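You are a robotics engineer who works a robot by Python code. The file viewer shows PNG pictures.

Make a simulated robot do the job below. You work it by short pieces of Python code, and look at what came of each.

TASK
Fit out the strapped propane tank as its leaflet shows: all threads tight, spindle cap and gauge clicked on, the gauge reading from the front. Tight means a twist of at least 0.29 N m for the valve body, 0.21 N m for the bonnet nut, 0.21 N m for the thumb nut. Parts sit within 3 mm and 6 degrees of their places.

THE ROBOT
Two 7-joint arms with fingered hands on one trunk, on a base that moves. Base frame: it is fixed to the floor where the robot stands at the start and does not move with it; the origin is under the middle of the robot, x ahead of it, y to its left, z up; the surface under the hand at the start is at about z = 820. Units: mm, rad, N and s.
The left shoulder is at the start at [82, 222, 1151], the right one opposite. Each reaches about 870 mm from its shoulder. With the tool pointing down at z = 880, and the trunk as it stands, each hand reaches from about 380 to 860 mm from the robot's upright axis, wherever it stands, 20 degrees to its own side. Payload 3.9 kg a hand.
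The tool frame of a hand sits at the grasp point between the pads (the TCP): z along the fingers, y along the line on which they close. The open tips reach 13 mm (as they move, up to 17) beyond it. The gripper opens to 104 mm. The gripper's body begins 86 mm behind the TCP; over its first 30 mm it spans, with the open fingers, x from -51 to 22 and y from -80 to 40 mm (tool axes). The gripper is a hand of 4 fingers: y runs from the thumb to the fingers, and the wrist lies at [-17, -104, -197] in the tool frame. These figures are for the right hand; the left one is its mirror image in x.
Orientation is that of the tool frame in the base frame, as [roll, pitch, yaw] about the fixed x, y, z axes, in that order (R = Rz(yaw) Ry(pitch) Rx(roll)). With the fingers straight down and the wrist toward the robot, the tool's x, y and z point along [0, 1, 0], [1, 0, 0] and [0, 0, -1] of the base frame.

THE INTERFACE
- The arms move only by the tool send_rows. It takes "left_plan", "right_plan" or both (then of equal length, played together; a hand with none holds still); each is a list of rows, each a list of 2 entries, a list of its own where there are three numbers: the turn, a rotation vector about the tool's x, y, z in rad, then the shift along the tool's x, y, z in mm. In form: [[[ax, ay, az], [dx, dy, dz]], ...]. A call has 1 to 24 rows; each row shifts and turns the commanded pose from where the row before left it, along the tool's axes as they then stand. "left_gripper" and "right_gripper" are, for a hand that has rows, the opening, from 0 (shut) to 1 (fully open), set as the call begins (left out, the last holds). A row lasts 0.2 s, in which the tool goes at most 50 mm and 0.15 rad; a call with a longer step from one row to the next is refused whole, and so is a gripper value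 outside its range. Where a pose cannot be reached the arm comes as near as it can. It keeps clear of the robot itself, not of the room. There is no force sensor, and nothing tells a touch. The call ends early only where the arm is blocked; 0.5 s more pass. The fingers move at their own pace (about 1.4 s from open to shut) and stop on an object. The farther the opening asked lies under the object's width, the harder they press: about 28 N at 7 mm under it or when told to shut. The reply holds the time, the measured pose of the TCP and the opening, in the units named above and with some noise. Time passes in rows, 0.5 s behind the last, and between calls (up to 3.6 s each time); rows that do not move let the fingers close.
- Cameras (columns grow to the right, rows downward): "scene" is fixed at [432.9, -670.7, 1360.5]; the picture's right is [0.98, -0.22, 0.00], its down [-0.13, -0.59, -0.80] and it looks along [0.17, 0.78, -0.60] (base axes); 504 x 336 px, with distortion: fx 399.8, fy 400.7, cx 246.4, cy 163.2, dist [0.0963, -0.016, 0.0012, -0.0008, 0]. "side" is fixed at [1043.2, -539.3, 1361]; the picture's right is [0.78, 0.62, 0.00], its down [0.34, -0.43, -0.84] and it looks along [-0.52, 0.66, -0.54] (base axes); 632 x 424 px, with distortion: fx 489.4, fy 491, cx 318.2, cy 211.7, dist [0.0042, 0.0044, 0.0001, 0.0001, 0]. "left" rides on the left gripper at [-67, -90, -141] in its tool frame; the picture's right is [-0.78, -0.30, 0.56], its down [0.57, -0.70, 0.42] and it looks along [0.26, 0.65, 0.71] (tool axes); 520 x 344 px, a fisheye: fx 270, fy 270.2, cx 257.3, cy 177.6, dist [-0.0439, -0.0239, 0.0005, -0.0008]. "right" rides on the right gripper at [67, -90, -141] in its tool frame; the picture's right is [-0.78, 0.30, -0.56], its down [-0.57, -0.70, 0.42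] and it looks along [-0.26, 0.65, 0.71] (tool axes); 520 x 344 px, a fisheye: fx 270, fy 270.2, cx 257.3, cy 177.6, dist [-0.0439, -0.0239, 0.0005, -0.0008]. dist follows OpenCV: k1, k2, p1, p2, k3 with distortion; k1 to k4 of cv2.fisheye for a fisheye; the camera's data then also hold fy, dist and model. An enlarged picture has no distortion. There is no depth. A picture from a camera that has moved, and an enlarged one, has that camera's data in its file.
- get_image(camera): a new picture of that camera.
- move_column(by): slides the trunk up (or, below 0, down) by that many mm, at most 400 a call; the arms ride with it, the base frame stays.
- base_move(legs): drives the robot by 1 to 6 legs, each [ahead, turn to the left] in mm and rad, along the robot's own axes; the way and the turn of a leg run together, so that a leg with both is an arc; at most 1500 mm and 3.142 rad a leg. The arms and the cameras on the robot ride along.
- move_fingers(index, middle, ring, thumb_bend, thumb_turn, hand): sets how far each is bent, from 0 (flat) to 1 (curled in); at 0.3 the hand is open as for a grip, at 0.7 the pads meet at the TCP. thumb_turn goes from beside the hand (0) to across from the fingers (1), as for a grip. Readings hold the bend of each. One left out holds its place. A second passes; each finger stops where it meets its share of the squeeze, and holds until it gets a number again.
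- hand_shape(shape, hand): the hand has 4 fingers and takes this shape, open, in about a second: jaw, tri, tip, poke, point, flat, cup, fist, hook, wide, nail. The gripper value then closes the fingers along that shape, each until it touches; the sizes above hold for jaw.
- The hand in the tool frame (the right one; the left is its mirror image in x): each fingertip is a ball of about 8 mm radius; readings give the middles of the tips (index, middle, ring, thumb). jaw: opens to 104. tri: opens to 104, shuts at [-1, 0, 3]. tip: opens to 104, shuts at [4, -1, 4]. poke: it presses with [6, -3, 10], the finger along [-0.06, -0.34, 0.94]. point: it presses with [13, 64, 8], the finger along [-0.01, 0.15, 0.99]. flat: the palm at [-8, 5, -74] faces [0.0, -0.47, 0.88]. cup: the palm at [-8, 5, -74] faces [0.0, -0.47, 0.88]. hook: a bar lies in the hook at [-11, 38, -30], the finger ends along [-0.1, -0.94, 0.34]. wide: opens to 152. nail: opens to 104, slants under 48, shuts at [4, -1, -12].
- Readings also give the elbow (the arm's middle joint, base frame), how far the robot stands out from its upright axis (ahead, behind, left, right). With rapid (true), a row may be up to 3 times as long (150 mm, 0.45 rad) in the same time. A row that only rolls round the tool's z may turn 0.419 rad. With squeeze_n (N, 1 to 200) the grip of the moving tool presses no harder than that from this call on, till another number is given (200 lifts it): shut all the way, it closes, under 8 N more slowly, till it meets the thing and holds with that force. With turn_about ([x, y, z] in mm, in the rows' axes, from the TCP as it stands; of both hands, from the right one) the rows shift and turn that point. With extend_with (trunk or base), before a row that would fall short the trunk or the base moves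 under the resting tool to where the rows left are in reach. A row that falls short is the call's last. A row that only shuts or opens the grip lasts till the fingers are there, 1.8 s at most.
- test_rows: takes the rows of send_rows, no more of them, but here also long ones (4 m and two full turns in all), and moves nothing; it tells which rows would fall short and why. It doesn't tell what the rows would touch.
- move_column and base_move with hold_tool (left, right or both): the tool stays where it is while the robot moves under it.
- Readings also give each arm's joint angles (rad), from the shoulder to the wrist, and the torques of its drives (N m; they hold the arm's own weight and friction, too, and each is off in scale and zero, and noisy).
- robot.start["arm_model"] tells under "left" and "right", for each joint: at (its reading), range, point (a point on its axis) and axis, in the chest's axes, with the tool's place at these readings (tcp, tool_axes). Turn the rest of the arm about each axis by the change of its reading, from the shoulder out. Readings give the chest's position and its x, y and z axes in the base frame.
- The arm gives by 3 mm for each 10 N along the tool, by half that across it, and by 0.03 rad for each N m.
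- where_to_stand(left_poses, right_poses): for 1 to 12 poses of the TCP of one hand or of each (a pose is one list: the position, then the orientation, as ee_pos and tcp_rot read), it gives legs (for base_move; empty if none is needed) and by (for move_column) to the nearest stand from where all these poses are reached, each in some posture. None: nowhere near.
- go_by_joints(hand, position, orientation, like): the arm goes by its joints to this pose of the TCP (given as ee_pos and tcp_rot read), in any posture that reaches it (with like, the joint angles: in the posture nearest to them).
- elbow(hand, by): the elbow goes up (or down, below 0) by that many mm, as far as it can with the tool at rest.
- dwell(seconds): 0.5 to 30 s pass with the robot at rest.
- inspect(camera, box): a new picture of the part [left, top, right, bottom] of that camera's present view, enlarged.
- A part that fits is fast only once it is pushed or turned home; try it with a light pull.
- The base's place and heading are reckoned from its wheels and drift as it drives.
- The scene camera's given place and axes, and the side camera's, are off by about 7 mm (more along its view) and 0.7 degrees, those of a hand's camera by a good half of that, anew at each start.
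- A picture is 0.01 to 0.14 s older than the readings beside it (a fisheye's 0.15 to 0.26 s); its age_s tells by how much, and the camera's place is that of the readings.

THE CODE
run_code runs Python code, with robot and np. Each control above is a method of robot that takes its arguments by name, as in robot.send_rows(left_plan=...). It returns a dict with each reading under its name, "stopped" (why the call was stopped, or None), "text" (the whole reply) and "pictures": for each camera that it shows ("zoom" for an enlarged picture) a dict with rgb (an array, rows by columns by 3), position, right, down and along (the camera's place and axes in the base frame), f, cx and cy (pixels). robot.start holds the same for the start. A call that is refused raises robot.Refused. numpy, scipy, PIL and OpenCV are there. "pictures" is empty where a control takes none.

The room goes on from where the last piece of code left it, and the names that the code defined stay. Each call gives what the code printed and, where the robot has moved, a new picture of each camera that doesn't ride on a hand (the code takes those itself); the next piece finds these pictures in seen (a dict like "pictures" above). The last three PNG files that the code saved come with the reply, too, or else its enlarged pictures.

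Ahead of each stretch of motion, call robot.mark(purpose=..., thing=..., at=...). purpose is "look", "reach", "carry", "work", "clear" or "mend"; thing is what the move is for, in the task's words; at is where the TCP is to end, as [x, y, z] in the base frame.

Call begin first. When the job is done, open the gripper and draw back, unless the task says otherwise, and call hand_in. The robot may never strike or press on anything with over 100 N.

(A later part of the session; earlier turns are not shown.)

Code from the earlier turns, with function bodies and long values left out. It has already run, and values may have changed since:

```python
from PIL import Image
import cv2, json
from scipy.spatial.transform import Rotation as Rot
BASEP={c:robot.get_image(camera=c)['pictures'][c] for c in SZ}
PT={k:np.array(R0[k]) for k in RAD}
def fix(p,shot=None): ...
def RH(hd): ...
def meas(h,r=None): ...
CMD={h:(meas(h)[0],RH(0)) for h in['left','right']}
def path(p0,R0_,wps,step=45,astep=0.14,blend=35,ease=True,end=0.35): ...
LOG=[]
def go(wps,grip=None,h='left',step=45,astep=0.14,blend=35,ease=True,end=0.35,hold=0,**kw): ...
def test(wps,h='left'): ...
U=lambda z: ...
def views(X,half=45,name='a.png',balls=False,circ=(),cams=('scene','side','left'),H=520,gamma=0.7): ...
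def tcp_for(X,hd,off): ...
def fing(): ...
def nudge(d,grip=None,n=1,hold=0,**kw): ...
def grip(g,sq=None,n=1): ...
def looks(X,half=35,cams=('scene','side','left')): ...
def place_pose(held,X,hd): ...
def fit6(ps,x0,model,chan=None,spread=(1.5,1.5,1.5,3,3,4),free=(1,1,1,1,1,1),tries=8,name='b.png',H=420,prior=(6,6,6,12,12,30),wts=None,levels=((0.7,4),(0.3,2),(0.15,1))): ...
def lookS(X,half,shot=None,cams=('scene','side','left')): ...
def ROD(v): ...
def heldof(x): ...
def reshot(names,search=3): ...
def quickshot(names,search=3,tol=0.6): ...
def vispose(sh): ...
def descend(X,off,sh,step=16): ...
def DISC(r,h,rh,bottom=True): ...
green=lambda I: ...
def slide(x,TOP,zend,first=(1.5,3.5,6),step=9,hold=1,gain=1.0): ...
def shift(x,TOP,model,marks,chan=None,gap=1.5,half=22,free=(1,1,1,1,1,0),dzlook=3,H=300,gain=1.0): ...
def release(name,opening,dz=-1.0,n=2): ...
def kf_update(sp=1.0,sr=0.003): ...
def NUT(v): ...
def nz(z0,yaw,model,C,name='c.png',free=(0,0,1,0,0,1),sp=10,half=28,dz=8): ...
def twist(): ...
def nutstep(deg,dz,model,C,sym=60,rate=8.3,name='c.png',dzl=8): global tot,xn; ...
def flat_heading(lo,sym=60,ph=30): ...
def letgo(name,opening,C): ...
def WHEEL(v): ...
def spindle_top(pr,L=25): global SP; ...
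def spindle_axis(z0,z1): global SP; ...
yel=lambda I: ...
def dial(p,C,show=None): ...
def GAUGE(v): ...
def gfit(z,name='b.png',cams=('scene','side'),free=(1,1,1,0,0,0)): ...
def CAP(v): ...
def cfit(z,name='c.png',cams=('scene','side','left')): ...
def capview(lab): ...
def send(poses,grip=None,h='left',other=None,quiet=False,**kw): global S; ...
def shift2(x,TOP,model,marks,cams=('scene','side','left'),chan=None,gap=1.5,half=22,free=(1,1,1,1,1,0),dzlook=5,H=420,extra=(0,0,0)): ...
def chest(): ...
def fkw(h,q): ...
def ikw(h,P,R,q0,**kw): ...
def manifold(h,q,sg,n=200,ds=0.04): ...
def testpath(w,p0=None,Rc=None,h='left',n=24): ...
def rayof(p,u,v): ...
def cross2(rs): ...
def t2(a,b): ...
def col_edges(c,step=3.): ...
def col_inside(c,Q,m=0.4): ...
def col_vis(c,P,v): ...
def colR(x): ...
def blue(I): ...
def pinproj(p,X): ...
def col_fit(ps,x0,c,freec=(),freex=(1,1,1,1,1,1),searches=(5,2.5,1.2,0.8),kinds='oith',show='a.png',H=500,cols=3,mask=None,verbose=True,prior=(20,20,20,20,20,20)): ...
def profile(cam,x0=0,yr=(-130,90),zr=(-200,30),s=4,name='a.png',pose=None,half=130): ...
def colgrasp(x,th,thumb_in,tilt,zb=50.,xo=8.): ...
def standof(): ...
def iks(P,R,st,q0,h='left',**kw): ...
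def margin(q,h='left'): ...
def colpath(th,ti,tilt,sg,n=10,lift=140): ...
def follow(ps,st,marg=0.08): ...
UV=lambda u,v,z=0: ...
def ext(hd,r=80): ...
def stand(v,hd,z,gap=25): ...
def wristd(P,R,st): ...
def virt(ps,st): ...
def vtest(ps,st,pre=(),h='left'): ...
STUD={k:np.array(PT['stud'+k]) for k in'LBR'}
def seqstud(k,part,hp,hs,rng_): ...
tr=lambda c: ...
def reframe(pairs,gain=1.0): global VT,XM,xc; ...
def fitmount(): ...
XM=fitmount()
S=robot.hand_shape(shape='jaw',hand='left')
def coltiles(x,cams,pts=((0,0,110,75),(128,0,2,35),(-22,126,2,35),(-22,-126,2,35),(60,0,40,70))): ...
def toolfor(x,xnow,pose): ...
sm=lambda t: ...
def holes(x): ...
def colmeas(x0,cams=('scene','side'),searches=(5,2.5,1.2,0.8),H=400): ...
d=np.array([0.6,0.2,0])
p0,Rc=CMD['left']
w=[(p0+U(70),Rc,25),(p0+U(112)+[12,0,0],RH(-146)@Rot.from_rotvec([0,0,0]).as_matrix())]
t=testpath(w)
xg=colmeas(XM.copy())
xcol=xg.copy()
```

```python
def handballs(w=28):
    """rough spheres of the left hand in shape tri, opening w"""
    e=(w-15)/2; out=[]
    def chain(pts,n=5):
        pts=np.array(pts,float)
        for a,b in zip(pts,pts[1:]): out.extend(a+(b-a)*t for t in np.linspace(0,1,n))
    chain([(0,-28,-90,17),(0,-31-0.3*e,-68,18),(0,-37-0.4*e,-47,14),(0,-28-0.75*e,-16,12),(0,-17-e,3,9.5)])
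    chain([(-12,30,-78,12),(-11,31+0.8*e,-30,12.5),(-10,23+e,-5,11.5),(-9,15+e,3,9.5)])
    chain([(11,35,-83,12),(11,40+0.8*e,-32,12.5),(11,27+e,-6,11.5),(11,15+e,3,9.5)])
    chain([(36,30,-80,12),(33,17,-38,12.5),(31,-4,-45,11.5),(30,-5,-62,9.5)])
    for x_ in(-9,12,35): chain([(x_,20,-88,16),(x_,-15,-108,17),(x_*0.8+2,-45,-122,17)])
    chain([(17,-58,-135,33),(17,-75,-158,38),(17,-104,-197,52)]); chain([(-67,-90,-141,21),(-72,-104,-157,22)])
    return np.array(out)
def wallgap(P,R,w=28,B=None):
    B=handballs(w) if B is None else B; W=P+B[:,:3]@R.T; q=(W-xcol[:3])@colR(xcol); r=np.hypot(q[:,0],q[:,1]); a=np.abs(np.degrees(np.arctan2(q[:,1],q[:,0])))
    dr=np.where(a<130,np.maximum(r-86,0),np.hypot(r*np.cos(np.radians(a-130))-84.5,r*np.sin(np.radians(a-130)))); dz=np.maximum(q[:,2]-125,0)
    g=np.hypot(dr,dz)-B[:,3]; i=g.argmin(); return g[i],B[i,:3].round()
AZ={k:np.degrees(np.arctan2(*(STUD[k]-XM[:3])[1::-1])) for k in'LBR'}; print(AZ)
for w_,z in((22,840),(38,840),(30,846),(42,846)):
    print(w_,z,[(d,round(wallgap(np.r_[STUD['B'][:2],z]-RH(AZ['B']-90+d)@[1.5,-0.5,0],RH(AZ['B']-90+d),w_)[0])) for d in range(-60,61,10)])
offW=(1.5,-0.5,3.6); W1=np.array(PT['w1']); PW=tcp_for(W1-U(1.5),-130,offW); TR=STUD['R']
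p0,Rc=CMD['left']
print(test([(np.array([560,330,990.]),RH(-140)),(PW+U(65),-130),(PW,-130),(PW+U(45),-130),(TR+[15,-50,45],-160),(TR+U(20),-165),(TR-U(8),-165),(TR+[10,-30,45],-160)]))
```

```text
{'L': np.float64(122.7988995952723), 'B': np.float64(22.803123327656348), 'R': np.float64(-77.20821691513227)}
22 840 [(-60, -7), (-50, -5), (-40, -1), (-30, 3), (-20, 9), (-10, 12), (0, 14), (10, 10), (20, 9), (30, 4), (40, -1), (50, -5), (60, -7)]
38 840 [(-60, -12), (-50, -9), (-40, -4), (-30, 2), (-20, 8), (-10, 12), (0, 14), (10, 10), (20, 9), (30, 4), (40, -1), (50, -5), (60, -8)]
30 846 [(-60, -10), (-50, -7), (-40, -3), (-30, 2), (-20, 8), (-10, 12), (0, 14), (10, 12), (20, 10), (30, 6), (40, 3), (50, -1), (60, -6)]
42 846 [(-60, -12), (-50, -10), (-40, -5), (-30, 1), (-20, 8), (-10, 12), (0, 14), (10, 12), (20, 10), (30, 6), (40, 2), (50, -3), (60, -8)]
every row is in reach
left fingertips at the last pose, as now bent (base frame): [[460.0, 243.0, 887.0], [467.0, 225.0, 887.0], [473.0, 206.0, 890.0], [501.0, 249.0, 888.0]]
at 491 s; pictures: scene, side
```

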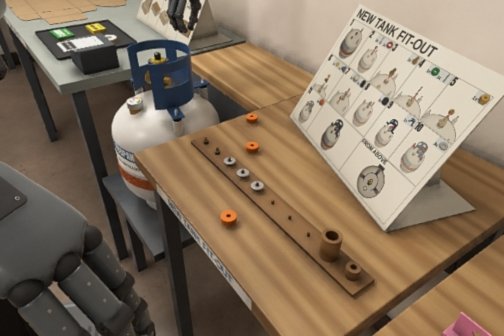

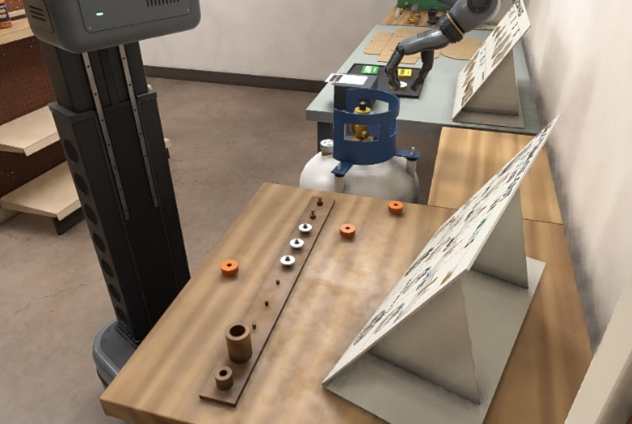

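```python
def safe(w,op=38,need=6,**kw):
    ps=path(*CMD['left'],w,step=12,astep=0.05,ease=False); B=handballs(op); g=[wallgap(P,R,B=B) for P,R in ps]; i=int(np.argmin([a[0] for a in g]))
    t=testpath(w); print('wall gap %.1f'%g[i][0],g[i][1],ps[i][0].round(),t[:120]); assert g[i][0]>need and 'every row' in t
WA=DISC(12.4,3,4.5)
w=[((575,330,990),-140,70),(PW+U(70),-130,38),(PW+U(26),-130)]
safe(w,op=100)
robot.mark(purpose='reach',thing='washer',at=list(PW))
S=robot.hand_shape(shape='tri',hand='left')
go(w,grip=0.36,hold=2); kf_update(); fing(); print(S['left_joint angles'],S['left_elbow'])
sh=quickshot(['w1','w2','w3','tn2','tn3']); print(vispose(sh)[0])
views(W1,45,balls=True,H=450);
```

```text
wall gap 29.4 [-9. 58.  3.] [560. 358. 989.] every row is in reach
t=495.1 left at [566.2  34.7 866.2] hd -129.9 | meas-cmd [ 0.99 -1.89 -0.99] rot(mrad) [3.02 2.68 1.13] | w 38.2 stop None
bend [0.56, 0.55, 0.95, 0.54, 1.0] tips [[-9.2, 25.6, 4.5], [10.9, 27.6, 3.8], [29.7, -6.8, -54.4], [-0.2, -28.1, 3.3]] w 38.2 tq [16.74, 4.41, 9.19, 2.42, 1.09, 0.19, 0.03]
[0.88, 0.674, -1.204, 1.169, -1.265, 1.262, 1.363] [412.5, 331.7, 1161.6]
shot 65 {'w1': [-1.5, 0.6], 'w2': [-2.2, 0.1], 'w3': [-0.8, 0.1], 'tn3': [0.7, 3.0]}
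  used ['w1', 'tn3'] [-0.51  0.66 -2.58  1.43 -0.44 13.63] [0.09 0.07]
[566.42  37.96 868.5 ]
at 495 s; pictures: scene, side, a.png
```

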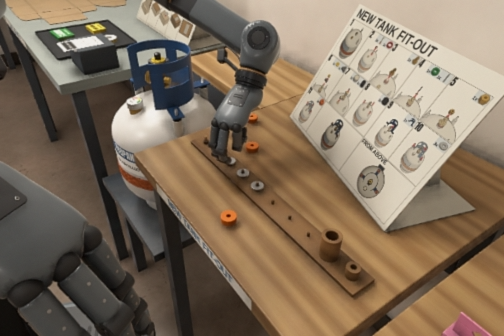

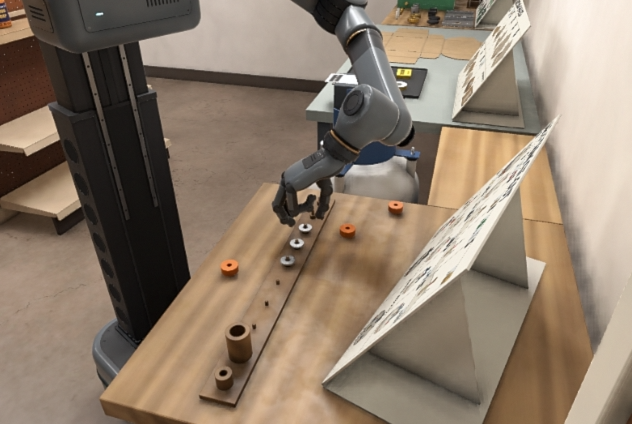

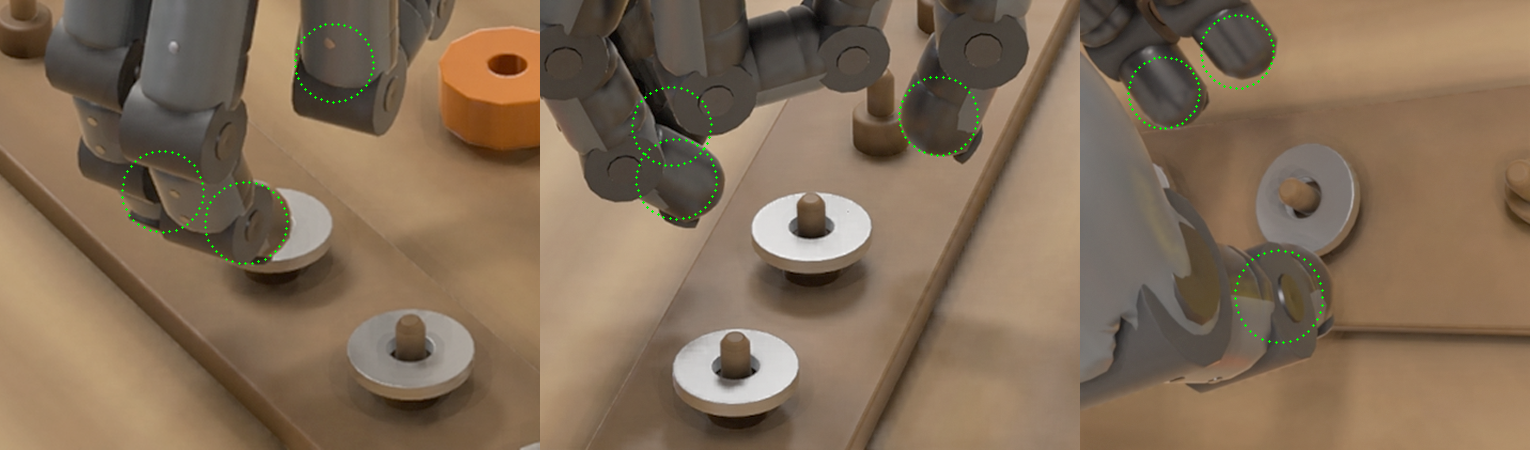

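```python
sh=quickshot(['w1']); descend(W1-U(1.4),offW,sh); nudge((0,0,0),n=1,quiet=True) if False else None
print(meas('left')[0]); grip(0,6)
pr=looks(W1,22,('side','left'))
x=fit6(pr,np.r_[W1-U(3),0,0,0],WA,free=(1,1,1,1,1,0),spread=(1,1,1,2,2,2),tries=8,H=450); hW=heldof(x); print(hW,x[:3]-W1)
```

```text
shot 66 {'w1': [-1.5, 0.6]}
  used ['w1'] [-0.91  1.   -0.11 -0.88 -0.79  0.22] [0.02]
vis [566.57  36.51 866.47] d [ -1.36   0.07 -25.18]
[563.9  36.4 842.1]
t=497.8 left at [563.9  36.4 842.2] hd -129.9 | meas-cmd [-0.49  0.44  0.77] rot(mrad) [2.06 2.05 0.23] | w 17.7 stop None
bend [0.65, 0.66, 0.96, 0.61, 1.0] tips [[-7.6, 15.0, 4.2], [10.9, 12.8, 2.3], [30.2, -7.4, -55.3], [-0.3, -20.4, 2.4]] w 17.7 tq [17.24, 3.49, 8.7, 2.18, 1.17, 0.33, -0.03]
fit [566.39  38.62 835.01] tilt deg [-1.85 -0.05] yaw 0.0 score 1.440
(array([ 1.85, -1.75,  7.01]), array([-0.02, -0.03, -1.  ])) [-0.29  2.61 -4.08]
at 498 s; pictures: scene, side, b.png
```

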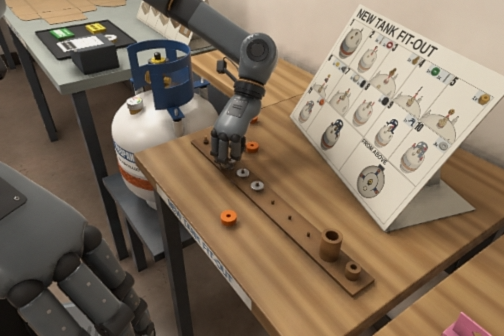

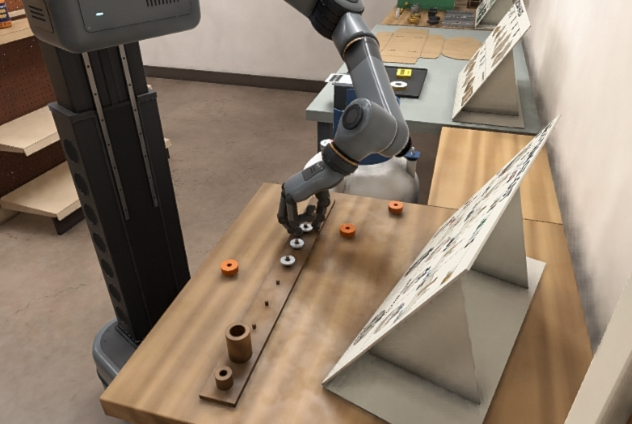

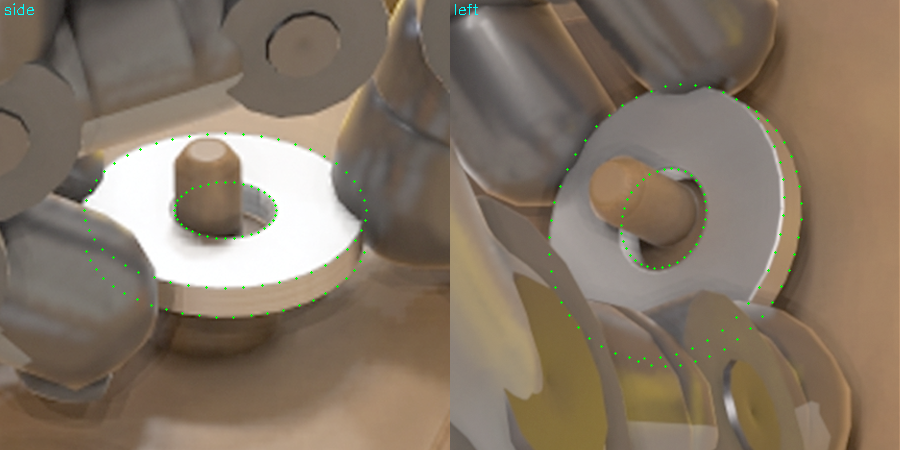

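```python
def carry2(name,X,hd,held,via,up=40,slow=13,final=None,above=22,step=38,op=30):
    P,R=place_pose(held,X,hd); p0,Rc=CMD['left']; w=[(p0+U(up),Rc,min(25,up-slow))]+via+[(P+U(above),R,above-4),(P,R)]
    safe(w,op=op); robot.mark(purpose='carry',thing=name,at=list(P-U(15) if final is None else final))
    ps_=[(p0+U(slow*f),Rc) for f in(0.15,0.45,1)]+path(p0+U(slow),Rc,w,step=step)
    send(ps_+[ps_[-1]]*2); kf_update(); fing(); print(S['left_joint angles'])
hW0=(np.array([1.6,-1.0,6.0]),np.array([0,0,-1.]))
TOP=STUD['R']; out=np.r_[(TOP-XM[:3])[:2]/128,0]
carry2('washer',TOP+U(5),-165,hW0,[(TOP+out*70+U(45),-163,40)],above=26)
pr=looks(TOP+U(6),24)
x=fit6(pr,np.r_[TOP+U(5),0,0,0],WA,free=(1,1,1,1,1,0),spread=(2,2,2,3,3,2),tries=16,H=450); print('off',x[:3]-TOP, heldof(x))
```

```text
wall gap 16.1 [ -9.   2. -98.] [469. 273. 856.] every row is in reach
t=501.3 left at [469.9 275.4 855.8] hd -164.9 | meas-cmd [ 0.41  2.86 -0.31] rot(mrad) [-3.19 -3.54  2.  ] | w 0.0 stop None
bend [0.7, 0.72, 1.0, 0.7, 1.0] tips [[-6.9, 4.4, 3.8], [10.9, 2.1, 3.6], [29.6, -6.2, -62.6], [0.2, -5.7, 2.6]] w 0.0 tq [12.13, 8.78, 8.1, 1.18, 0.9, 0.63, -0.01]
[0.689, 1.22, -1.241, 1.517, -1.34, 1.491, 0.651]
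fit [471.3  270.65 847.82] tilt deg [4.23 0.55] yaw 0.0 score 0.618
off [ 0.43 -0.6   2.71] (array([ 6.07, -2.44,  7.3 ]), array([ 0.08,  0.01, -1.  ]))
at 501 s; pictures: scene, side, b.png
```

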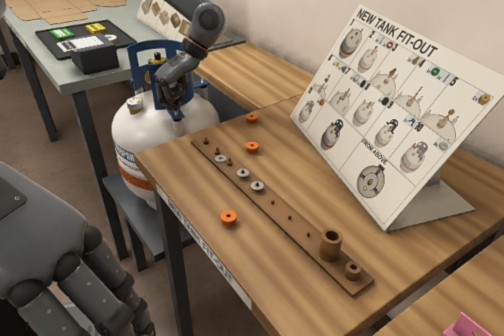

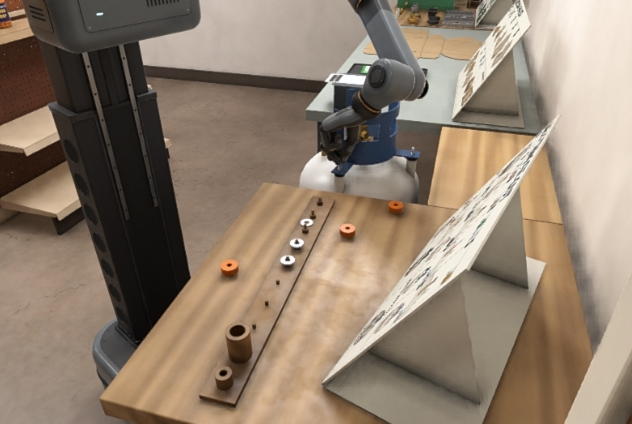

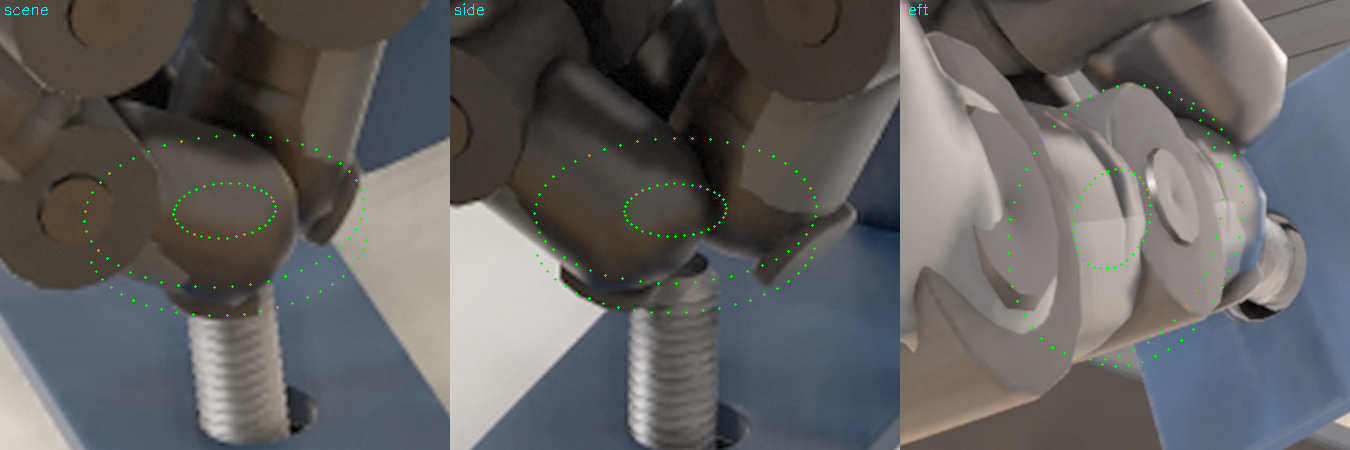

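```python
o,d=rayof(fix(BASEP['scene']),221,159); X=o+d*(831-o[2])/d[2]; print(X)
pr=looks(X,45,('scene','side'))
Image.fromarray(np.hstack([cv2.resize((255*(p['rgb']/255.)**0.8).astype(np.uint8),(int(p['rgb'].shape[1]*600/p['rgb'].shape[0]),600),interpolation=cv2.INTER_CUBIC) for p in pr.values()])).save('a.png')
pr=looks(X,24,('scene','side'))
x=fit6(pr,np.r_[X[:2],828.2,0,0,0],WA,free=(1,1,1,1,1,0),spread=(3,3,1,3,3,2),tries=20,H=450)
for e in LOG[-3:]: print(e[1]['time'],e[1]['left_gripper_width'],e[1]['left_fingertips'])
```

```text
[551.02  55.99 831.  ]
fit [551.05  58.79 828.05] tilt deg [ 0.25 -0.29] yaw 0.0 score 2.227
496.3 38.2 [[-9.2, 25.6, 4.5], [10.9, 27.6, 3.8], [29.7, -6.8, -54.4], [-0.2, -28.1, 3.3]]
497.8 17.7 [[-7.6, 15.0, 4.2], [10.9, 12.8, 2.3], [30.2, -7.4, -55.3], [-0.3, -20.4, 2.4]]
501.3 0.0 [[-6.9, 4.4, 3.8], [10.9, 2.1, 3.6], [29.6, -6.2, -62.6], [0.2, -5.7, 2.6]]
at 501 s; pictures: a.png, b.png
```

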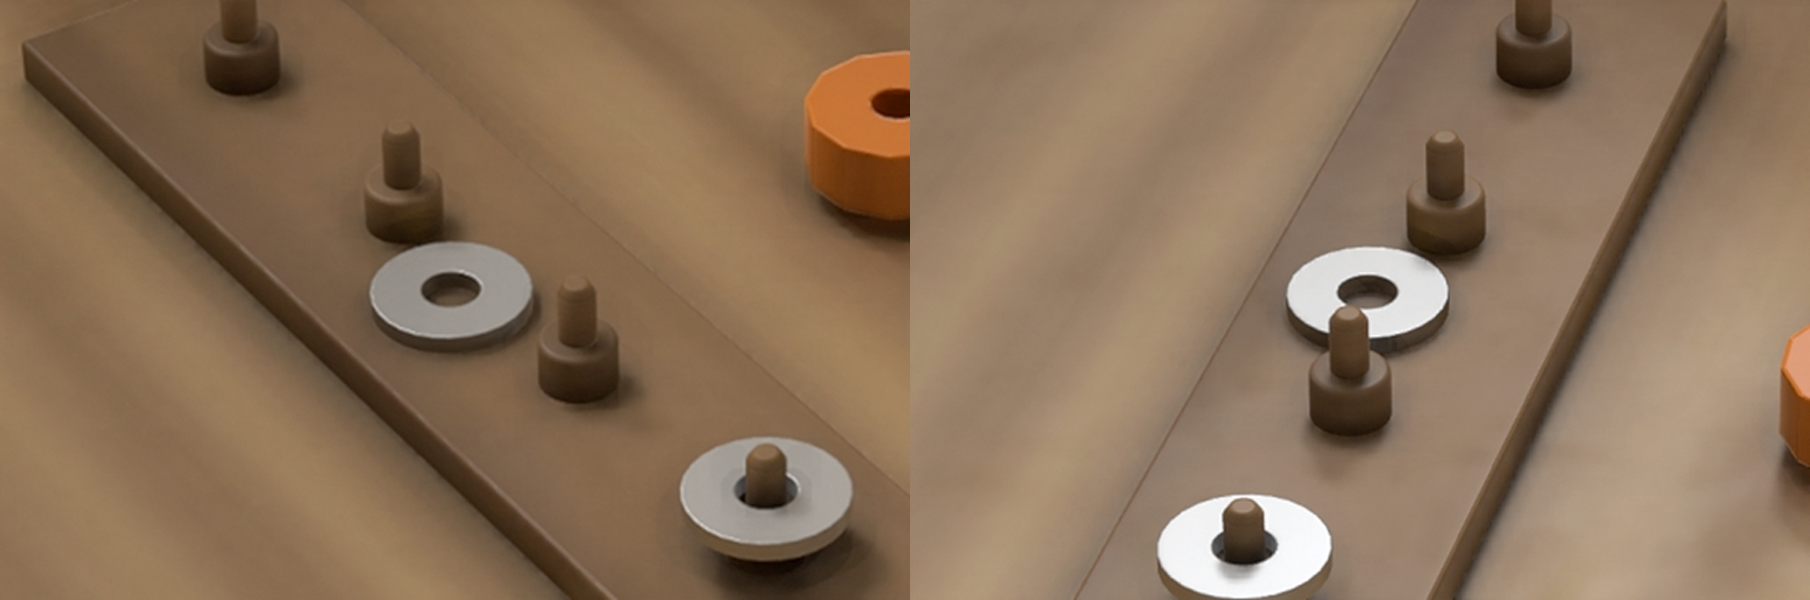

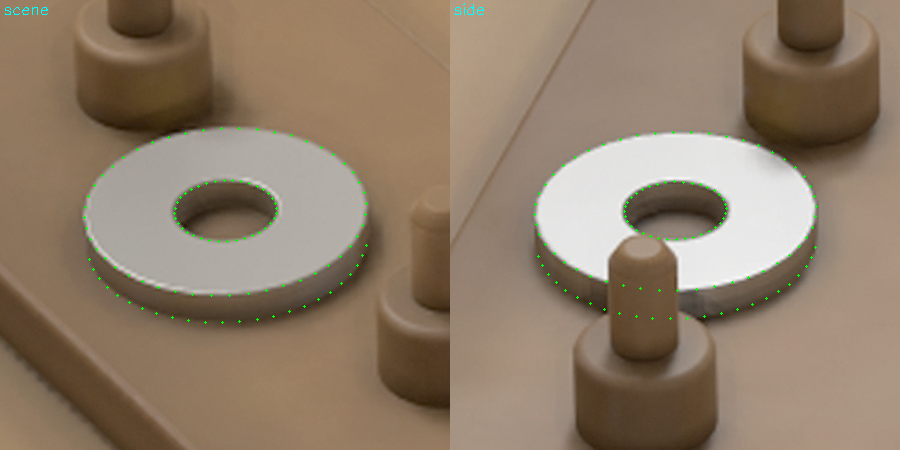

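```python
WF=x[:3].copy(); PT['w1']=WF+U(3)
PN=tcp_for(WF,-158,(-4,-1,0))
p0,Rc=CMD['left']; w=[(p0+U(14)+out*4,Rc,10),(TOP+out*80+U(50),-162,40),(PN+U(58),-158)]
ps=path(*CMD['left'],w,step=12,ease=False); print(min(wallgap(*p,w=10)[0] for p in ps)); t=testpath(w+[(PN+U(5),-158)]); assert 'every row' in t,t
robot.mark(purpose='mend',thing='washer',at=list(PN+U(10)))
go(w,quiet=True)
S=robot.hand_shape(shape='nail',hand='left'); fing()
p0,Rc=CMD['left']; send([(p0-U(z),Rc) for z in(3,8,14,19,22,22)],0.34); kf_update(); fing()
sh=quickshot(['w1']); print(vispose(sh)[0])
views(WF+U(12),45,balls=True,H=480);
Image.fromarray(np.hstack([profile('scene',-4,(-70,70),(-90,45),5,half=80),profile('side',-4,(-70,70),(-90,45),5,half=80)])).save('b.png')
```

```text
21.311625216251734
bend [0.33, 0.93, 0.96, 0.35, 0.98] tips [[-12.4, 56.0, 2.8], [11.4, -4.2, -44.9], [30.4, -7.6, -55.7], [-0.1, -56.5, 2.3]] w 91.7 tq [17.16, 4.4, 8.4, 1.7, 1.06, 0.39, 0.0]
t=506.2 left at [552.1  54.6 865.1] hd -158.0 | meas-cmd [ 0.48 -0.11  1.05] rot(mrad) [-3.58  3.51  0.82] | w 36.3 stop None
bend [0.7, 0.94, 0.96, 0.46, 1.0] tips [[-9.2, 22.8, -12.4], [10.3, -3.0, -47.0], [30.4, -7.6, -55.7], [-1.0, -25.9, -13.7]] w 36.3 tq [17.57, 4.22, 8.49, 2.12, 1.07, 0.45, 0.04]
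shot 67 {'w1': [-1.6, -0.3]}
  used ['w1'] [ 0.22  1.24 -0.19 -1.01  0.29  0.02] [0.02]
[551.54  55.29 865.07]
at 506 s; pictures: scene, side, a.png, b.png
```

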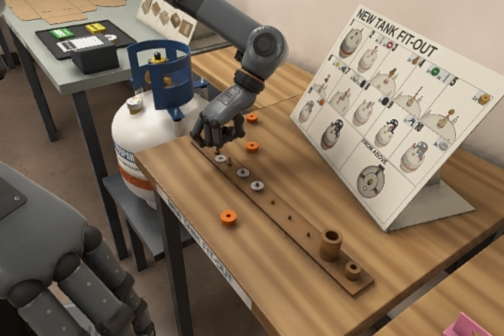

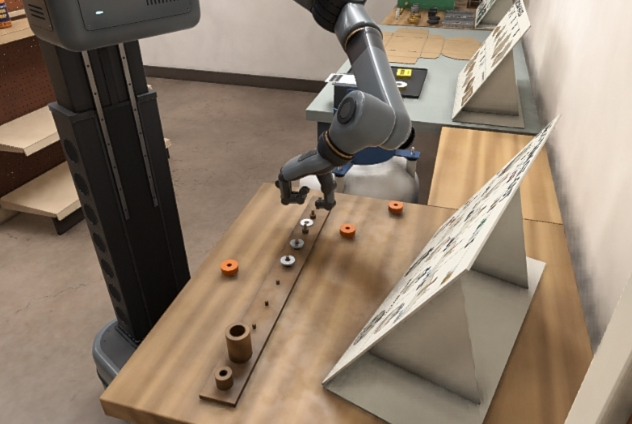

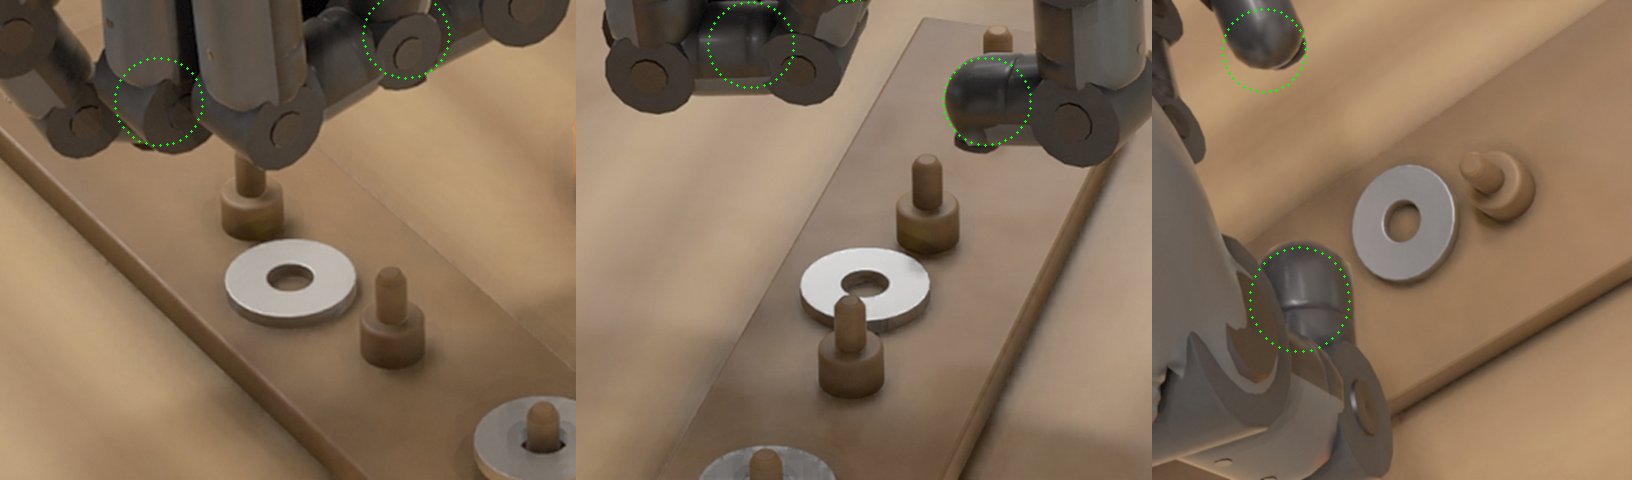

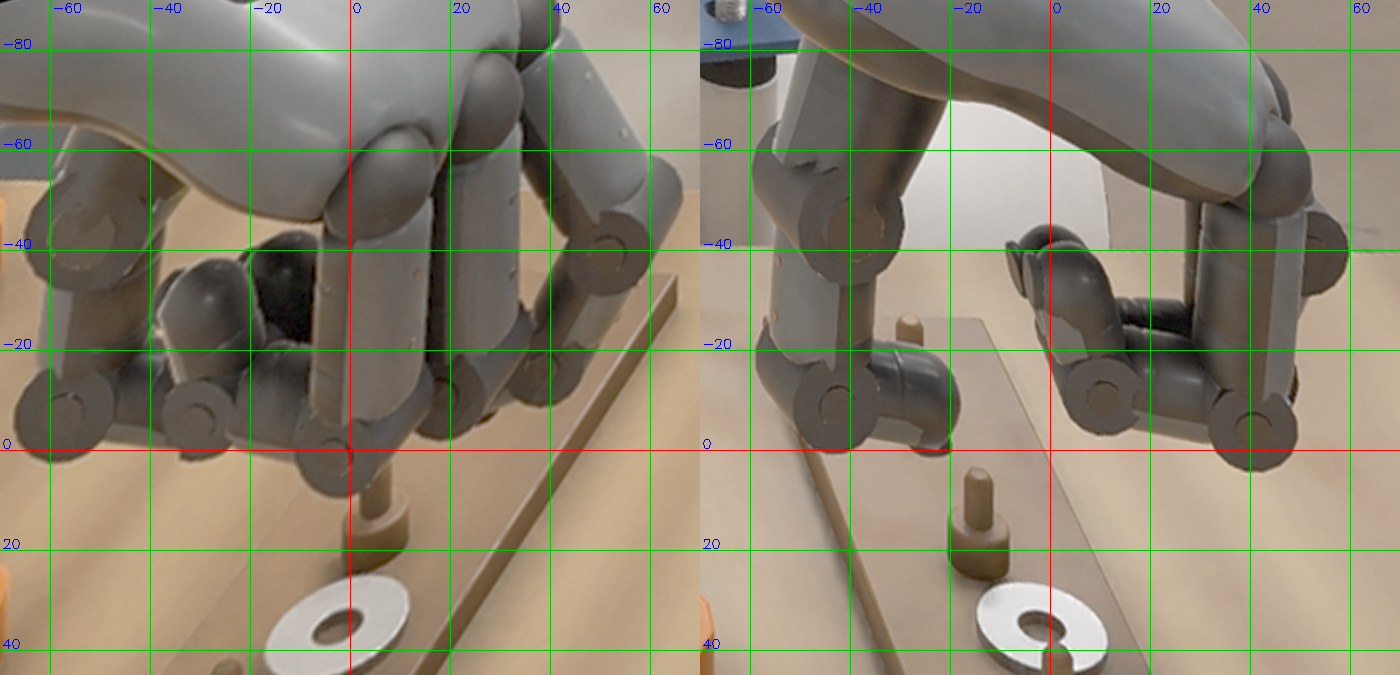

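```python
pv_,Rv=vispose(sh); p0,Rc=CMD['left']; tgt=WF+U(4)-Rc@np.array([-4.6,0.2,-3.0]); d=tgt-pv_; print(tgt,d)
go([(p0+d*[1,1,0.3],Rc,6),(p0+d,Rc)],step=14,end=0.25,hold=2); fing()
sh=quickshot(['w1']); print(vispose(sh)[0])
views(WF+U(5),32,balls=True,H=520);
```

```text
[552.95  54.6  829.06] [  1.42  -0.69 -36.01]
t=507.7 left at [553.7  54.2 828.7] hd -158.0 | meas-cmd [0.48 0.26 0.15] rot(mrad) [-2.54  2.75  0.49] | w 34.7 stop None
bend [0.68, 0.93, 0.95, 0.49, 1.0] tips [[-9.9, 24.5, -12.3], [11.1, -3.1, -45.8], [29.5, -6.8, -54.2], [-1.3, -26.4, -12.9]] w 34.7 tq [17.42, 4.03, 8.36, 2.67, 1.03, 0.45, 0.04]
shot 68 {'w1': [-0.5, -0.7]}
  used ['w1'] [ 0.44  0.29 -0.05 -0.32  0.44 -0.07] [0.01]
[552.9   54.75 829.81]
at 508 s; pictures: scene, side, a.png
```

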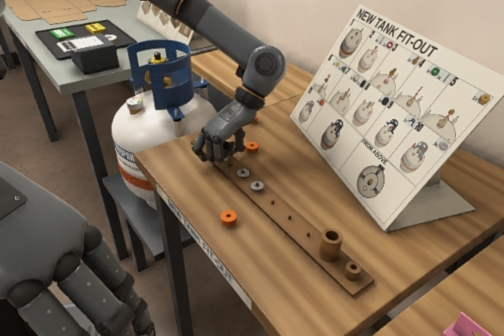

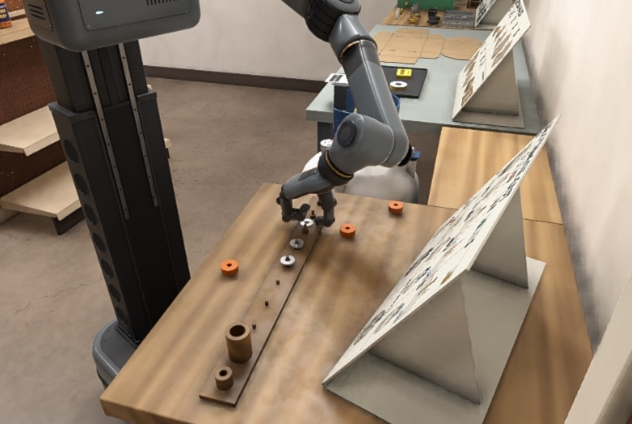

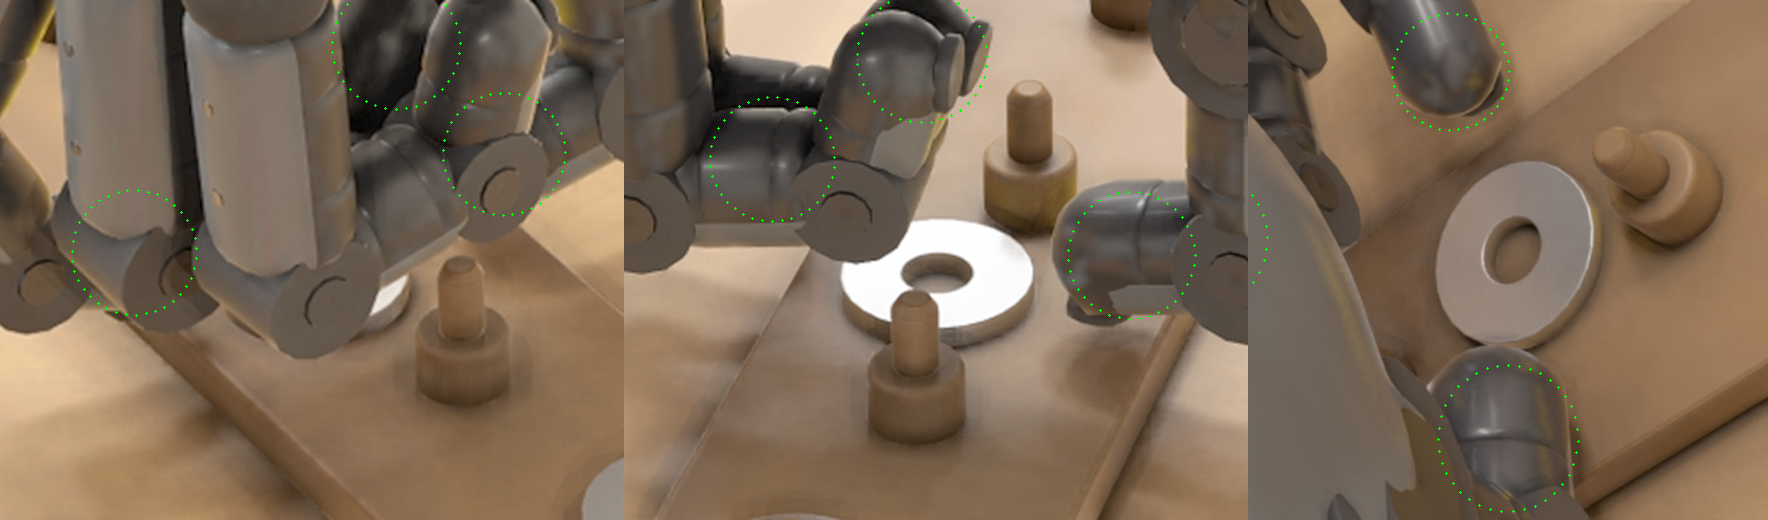

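```python
pv_,Rv=vispose(sh); Rc=CMD['left'][1]
def gridview(p,X0,ex,ey,xr,yr,s=12,z=0):
    a,b=np.meshgrid(np.arange(xr[0],xr[1],1/s),np.arange(yr[0],yr[1],1/s)); W=X0+a.ravel()[:,None]*ex+b.ravel()[:,None]*ey+U(z); u=pinproj(p,W)[0].astype(np.float32)
    I=cv2.remap((255*(p['rgb']/255.)**0.7).astype(np.uint8),u[:,0].reshape(a.shape),u[:,1].reshape(a.shape),cv2.INTER_CUBIC)
    for v in range(-100,101,5):
        if xr[0]<v<xr[1]: X=int((v-xr[0])*s); cv2.line(I,(X,0),(X,I.shape[0]),(0,200,0) if v else (255,0,0),1); cv2.putText(I,str(v),(X+2,12),0,0.4,(0,0,255),1)
        if yr[0]<v<yr[1]: Y=int((v-yr[0])*s); cv2.line(I,(0,Y),(I.shape[1],Y),(0,200,0) if v else (255,0,0),1); cv2.putText(I,str(v),(2,Y-2),0,0.4,(0,0,255),1)
    return I
pr=lookS(WF+U(4),42,sh,('side','left')); ex=-Rc[:,1]; ey=Rc[:,0]
Image.fromarray(np.hstack([gridview(pr[c],WF,ex,ey,(-38,38),(-28,28)) for c in pr])).save('a.png')
for c in pr: v=pr[c]['position']-WF; print(c,v@ex/v[2],v@ey/v[2])
```

```text
side 0.4649780705371165 1.384254891275441
left 0.6485532272858681 -0.45409410867183586
at 508 s; pictures: a.png
```

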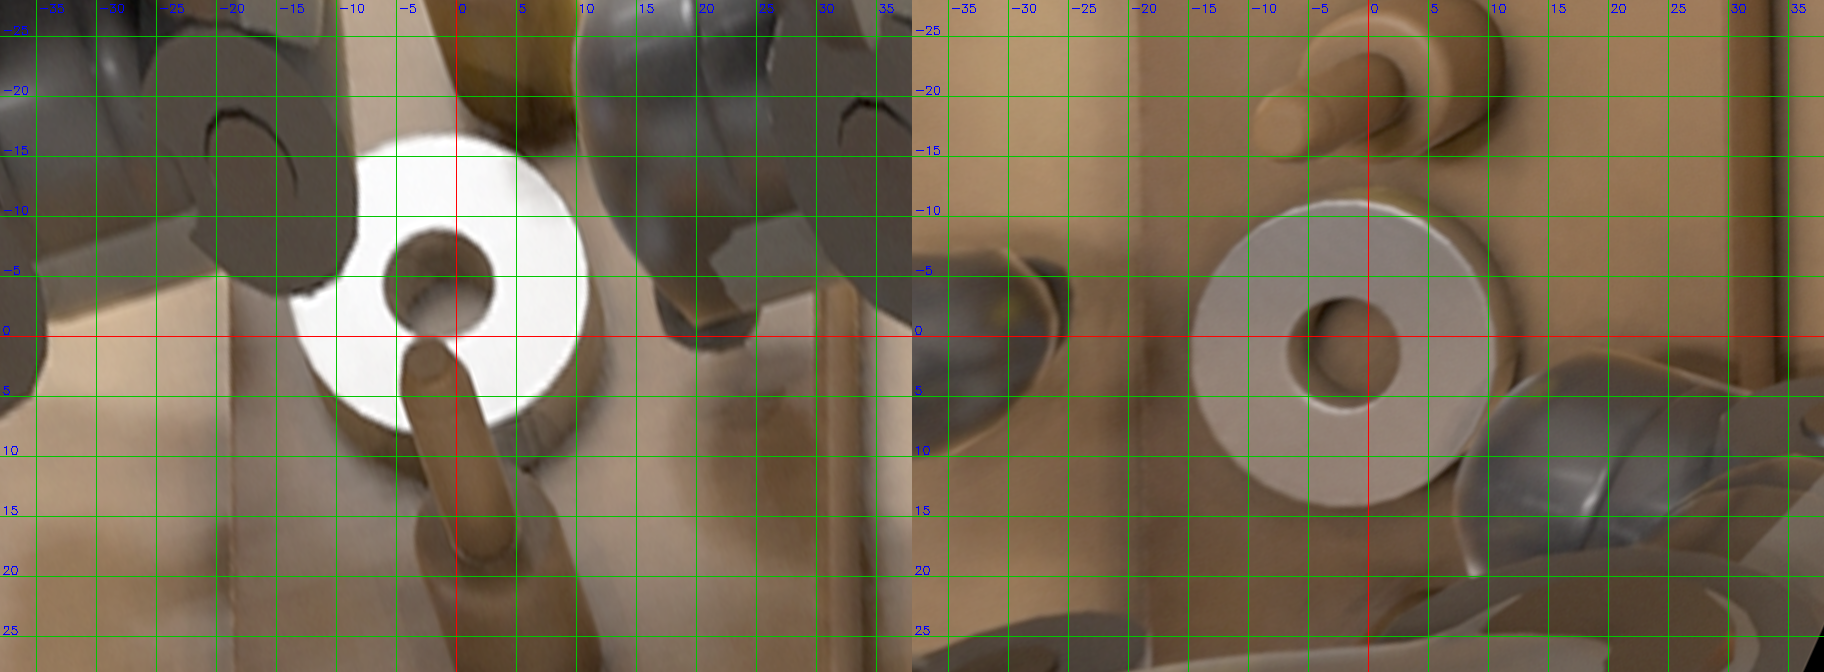

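```python
p0,Rc=CMD['left']; d=ex*3.0+ey*0.5
send([(p0+d*0.6,Rc),(p0+d,Rc),(p0+d-U(1),Rc),(p0+d-U(3.5),Rc),(p0+d-U(6),Rc),(p0+d-U(6),Rc)],0.28); fing()
sh=quickshot(['w1']); print(vispose(sh)[0])
pr=lookS(WF+U(4),42,sh,('side','left'))
Image.fromarray(np.hstack([gridview(pr[c],WF,ex,ey,(-38,38),(-28,28)) for c in pr])).save('a.png'); views(WF+U(5),32,name='b.png',cams=('side','left'),H=520);
```

```text
t=509.0 left at [554.3  55.1 822.8] hd -157.8 | meas-cmd [-1.89  0.5   0.25] rot(mrad) [-2.54  2.75  2.49] | w 29.3 stop None
bend [0.71, 0.93, 0.95, 0.5, 1.0] tips [[-8.3, 20.6, -11.8], [11.1, -3.1, -45.8], [29.5, -6.8, -54.2], [-0.3, -23.4, -13.5]] w 29.3 tq [17.08, 3.87, 7.12, 1.9, 0.82, 0.39, 0.0]
shot 69 {'w1': [0.3, 1.5]}
  used ['w1'] [-1.1  -0.01 -0.01  0.01 -0.74  0.11] [0.01]
[554.71  54.16 822.69]
at 509 s; pictures: scene, side, a.png, b.png
```

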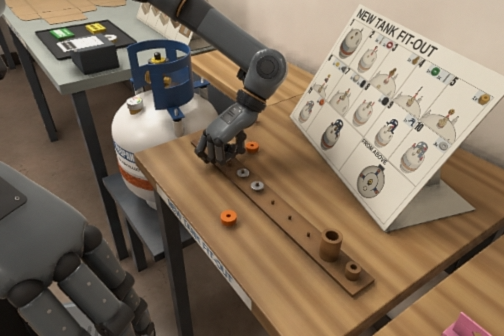

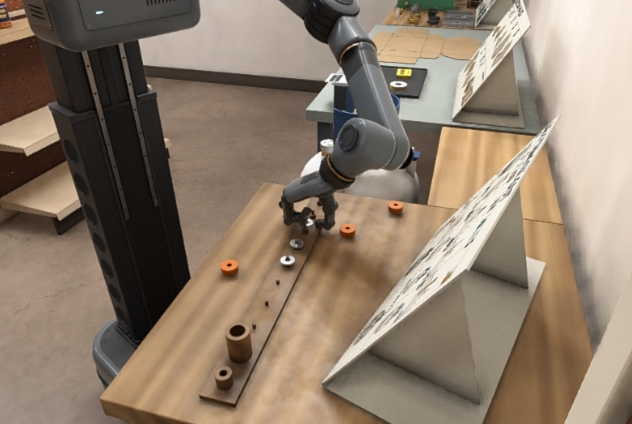

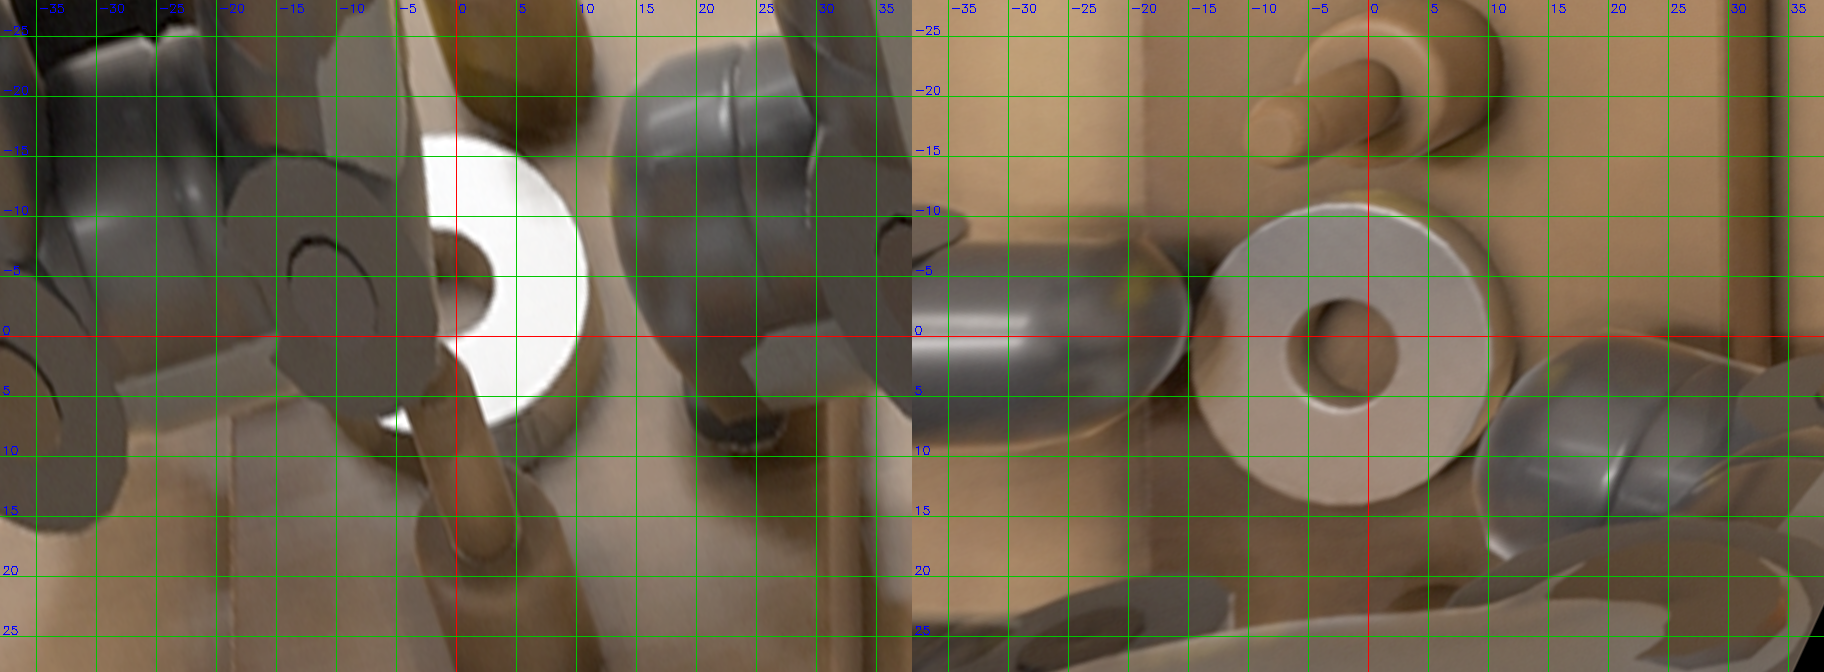

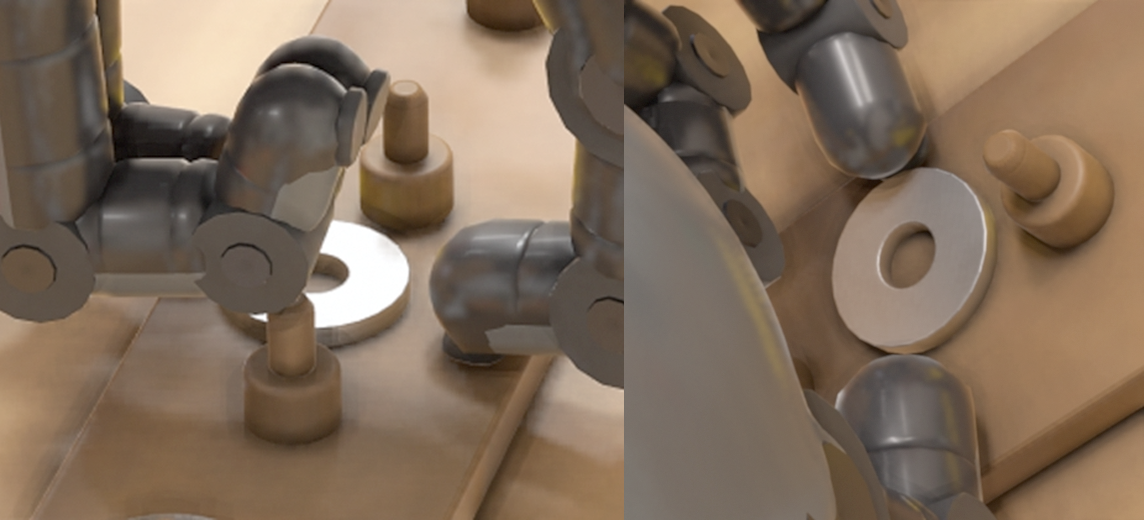

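```python
p0,Rc=CMD['left']; send([(p0-U(0.6),Rc)]*5,0.0,squeeze_n=5); fing()
pr=looks(WF+U(4),24,('side','left'))
x=fit6(pr,np.r_[WF+U(1),0,0,0],WA,free=(1,1,1,1,1,0),spread=(2,2,1,6,6,2),tries=16,H=600); print(x[:3]-WF,heldof(x))
```

```text
t=510.5 left at [554.5  55.  822.6] hd -157.8 | meas-cmd [-1.69  0.4   0.65] rot(mrad) [-1.79  0.9   2.5 ] | w 19.4 stop None
bend [0.73, 0.97, 0.99, 0.5, 1.0] tips [[-9.0, 14.4, -11.7], [11.1, -3.1, -52.2], [29.4, -6.5, -60.3], [-0.9, -18.6, -13.8]] w 19.4 tq [16.27, 3.65, 6.66, 1.73, 0.73, 0.28, 0.03]
fit [555.04  60.39 827.47] tilt deg [ 0.14 -0.52] yaw 0.0 score 1.474
[ 3.99  1.6  -0.59] (array([-4.9 , -2.12, -5.72]), array([-0.  ,  0.01, -1.  ]))
at 511 s; pictures: scene, side, b.png
```

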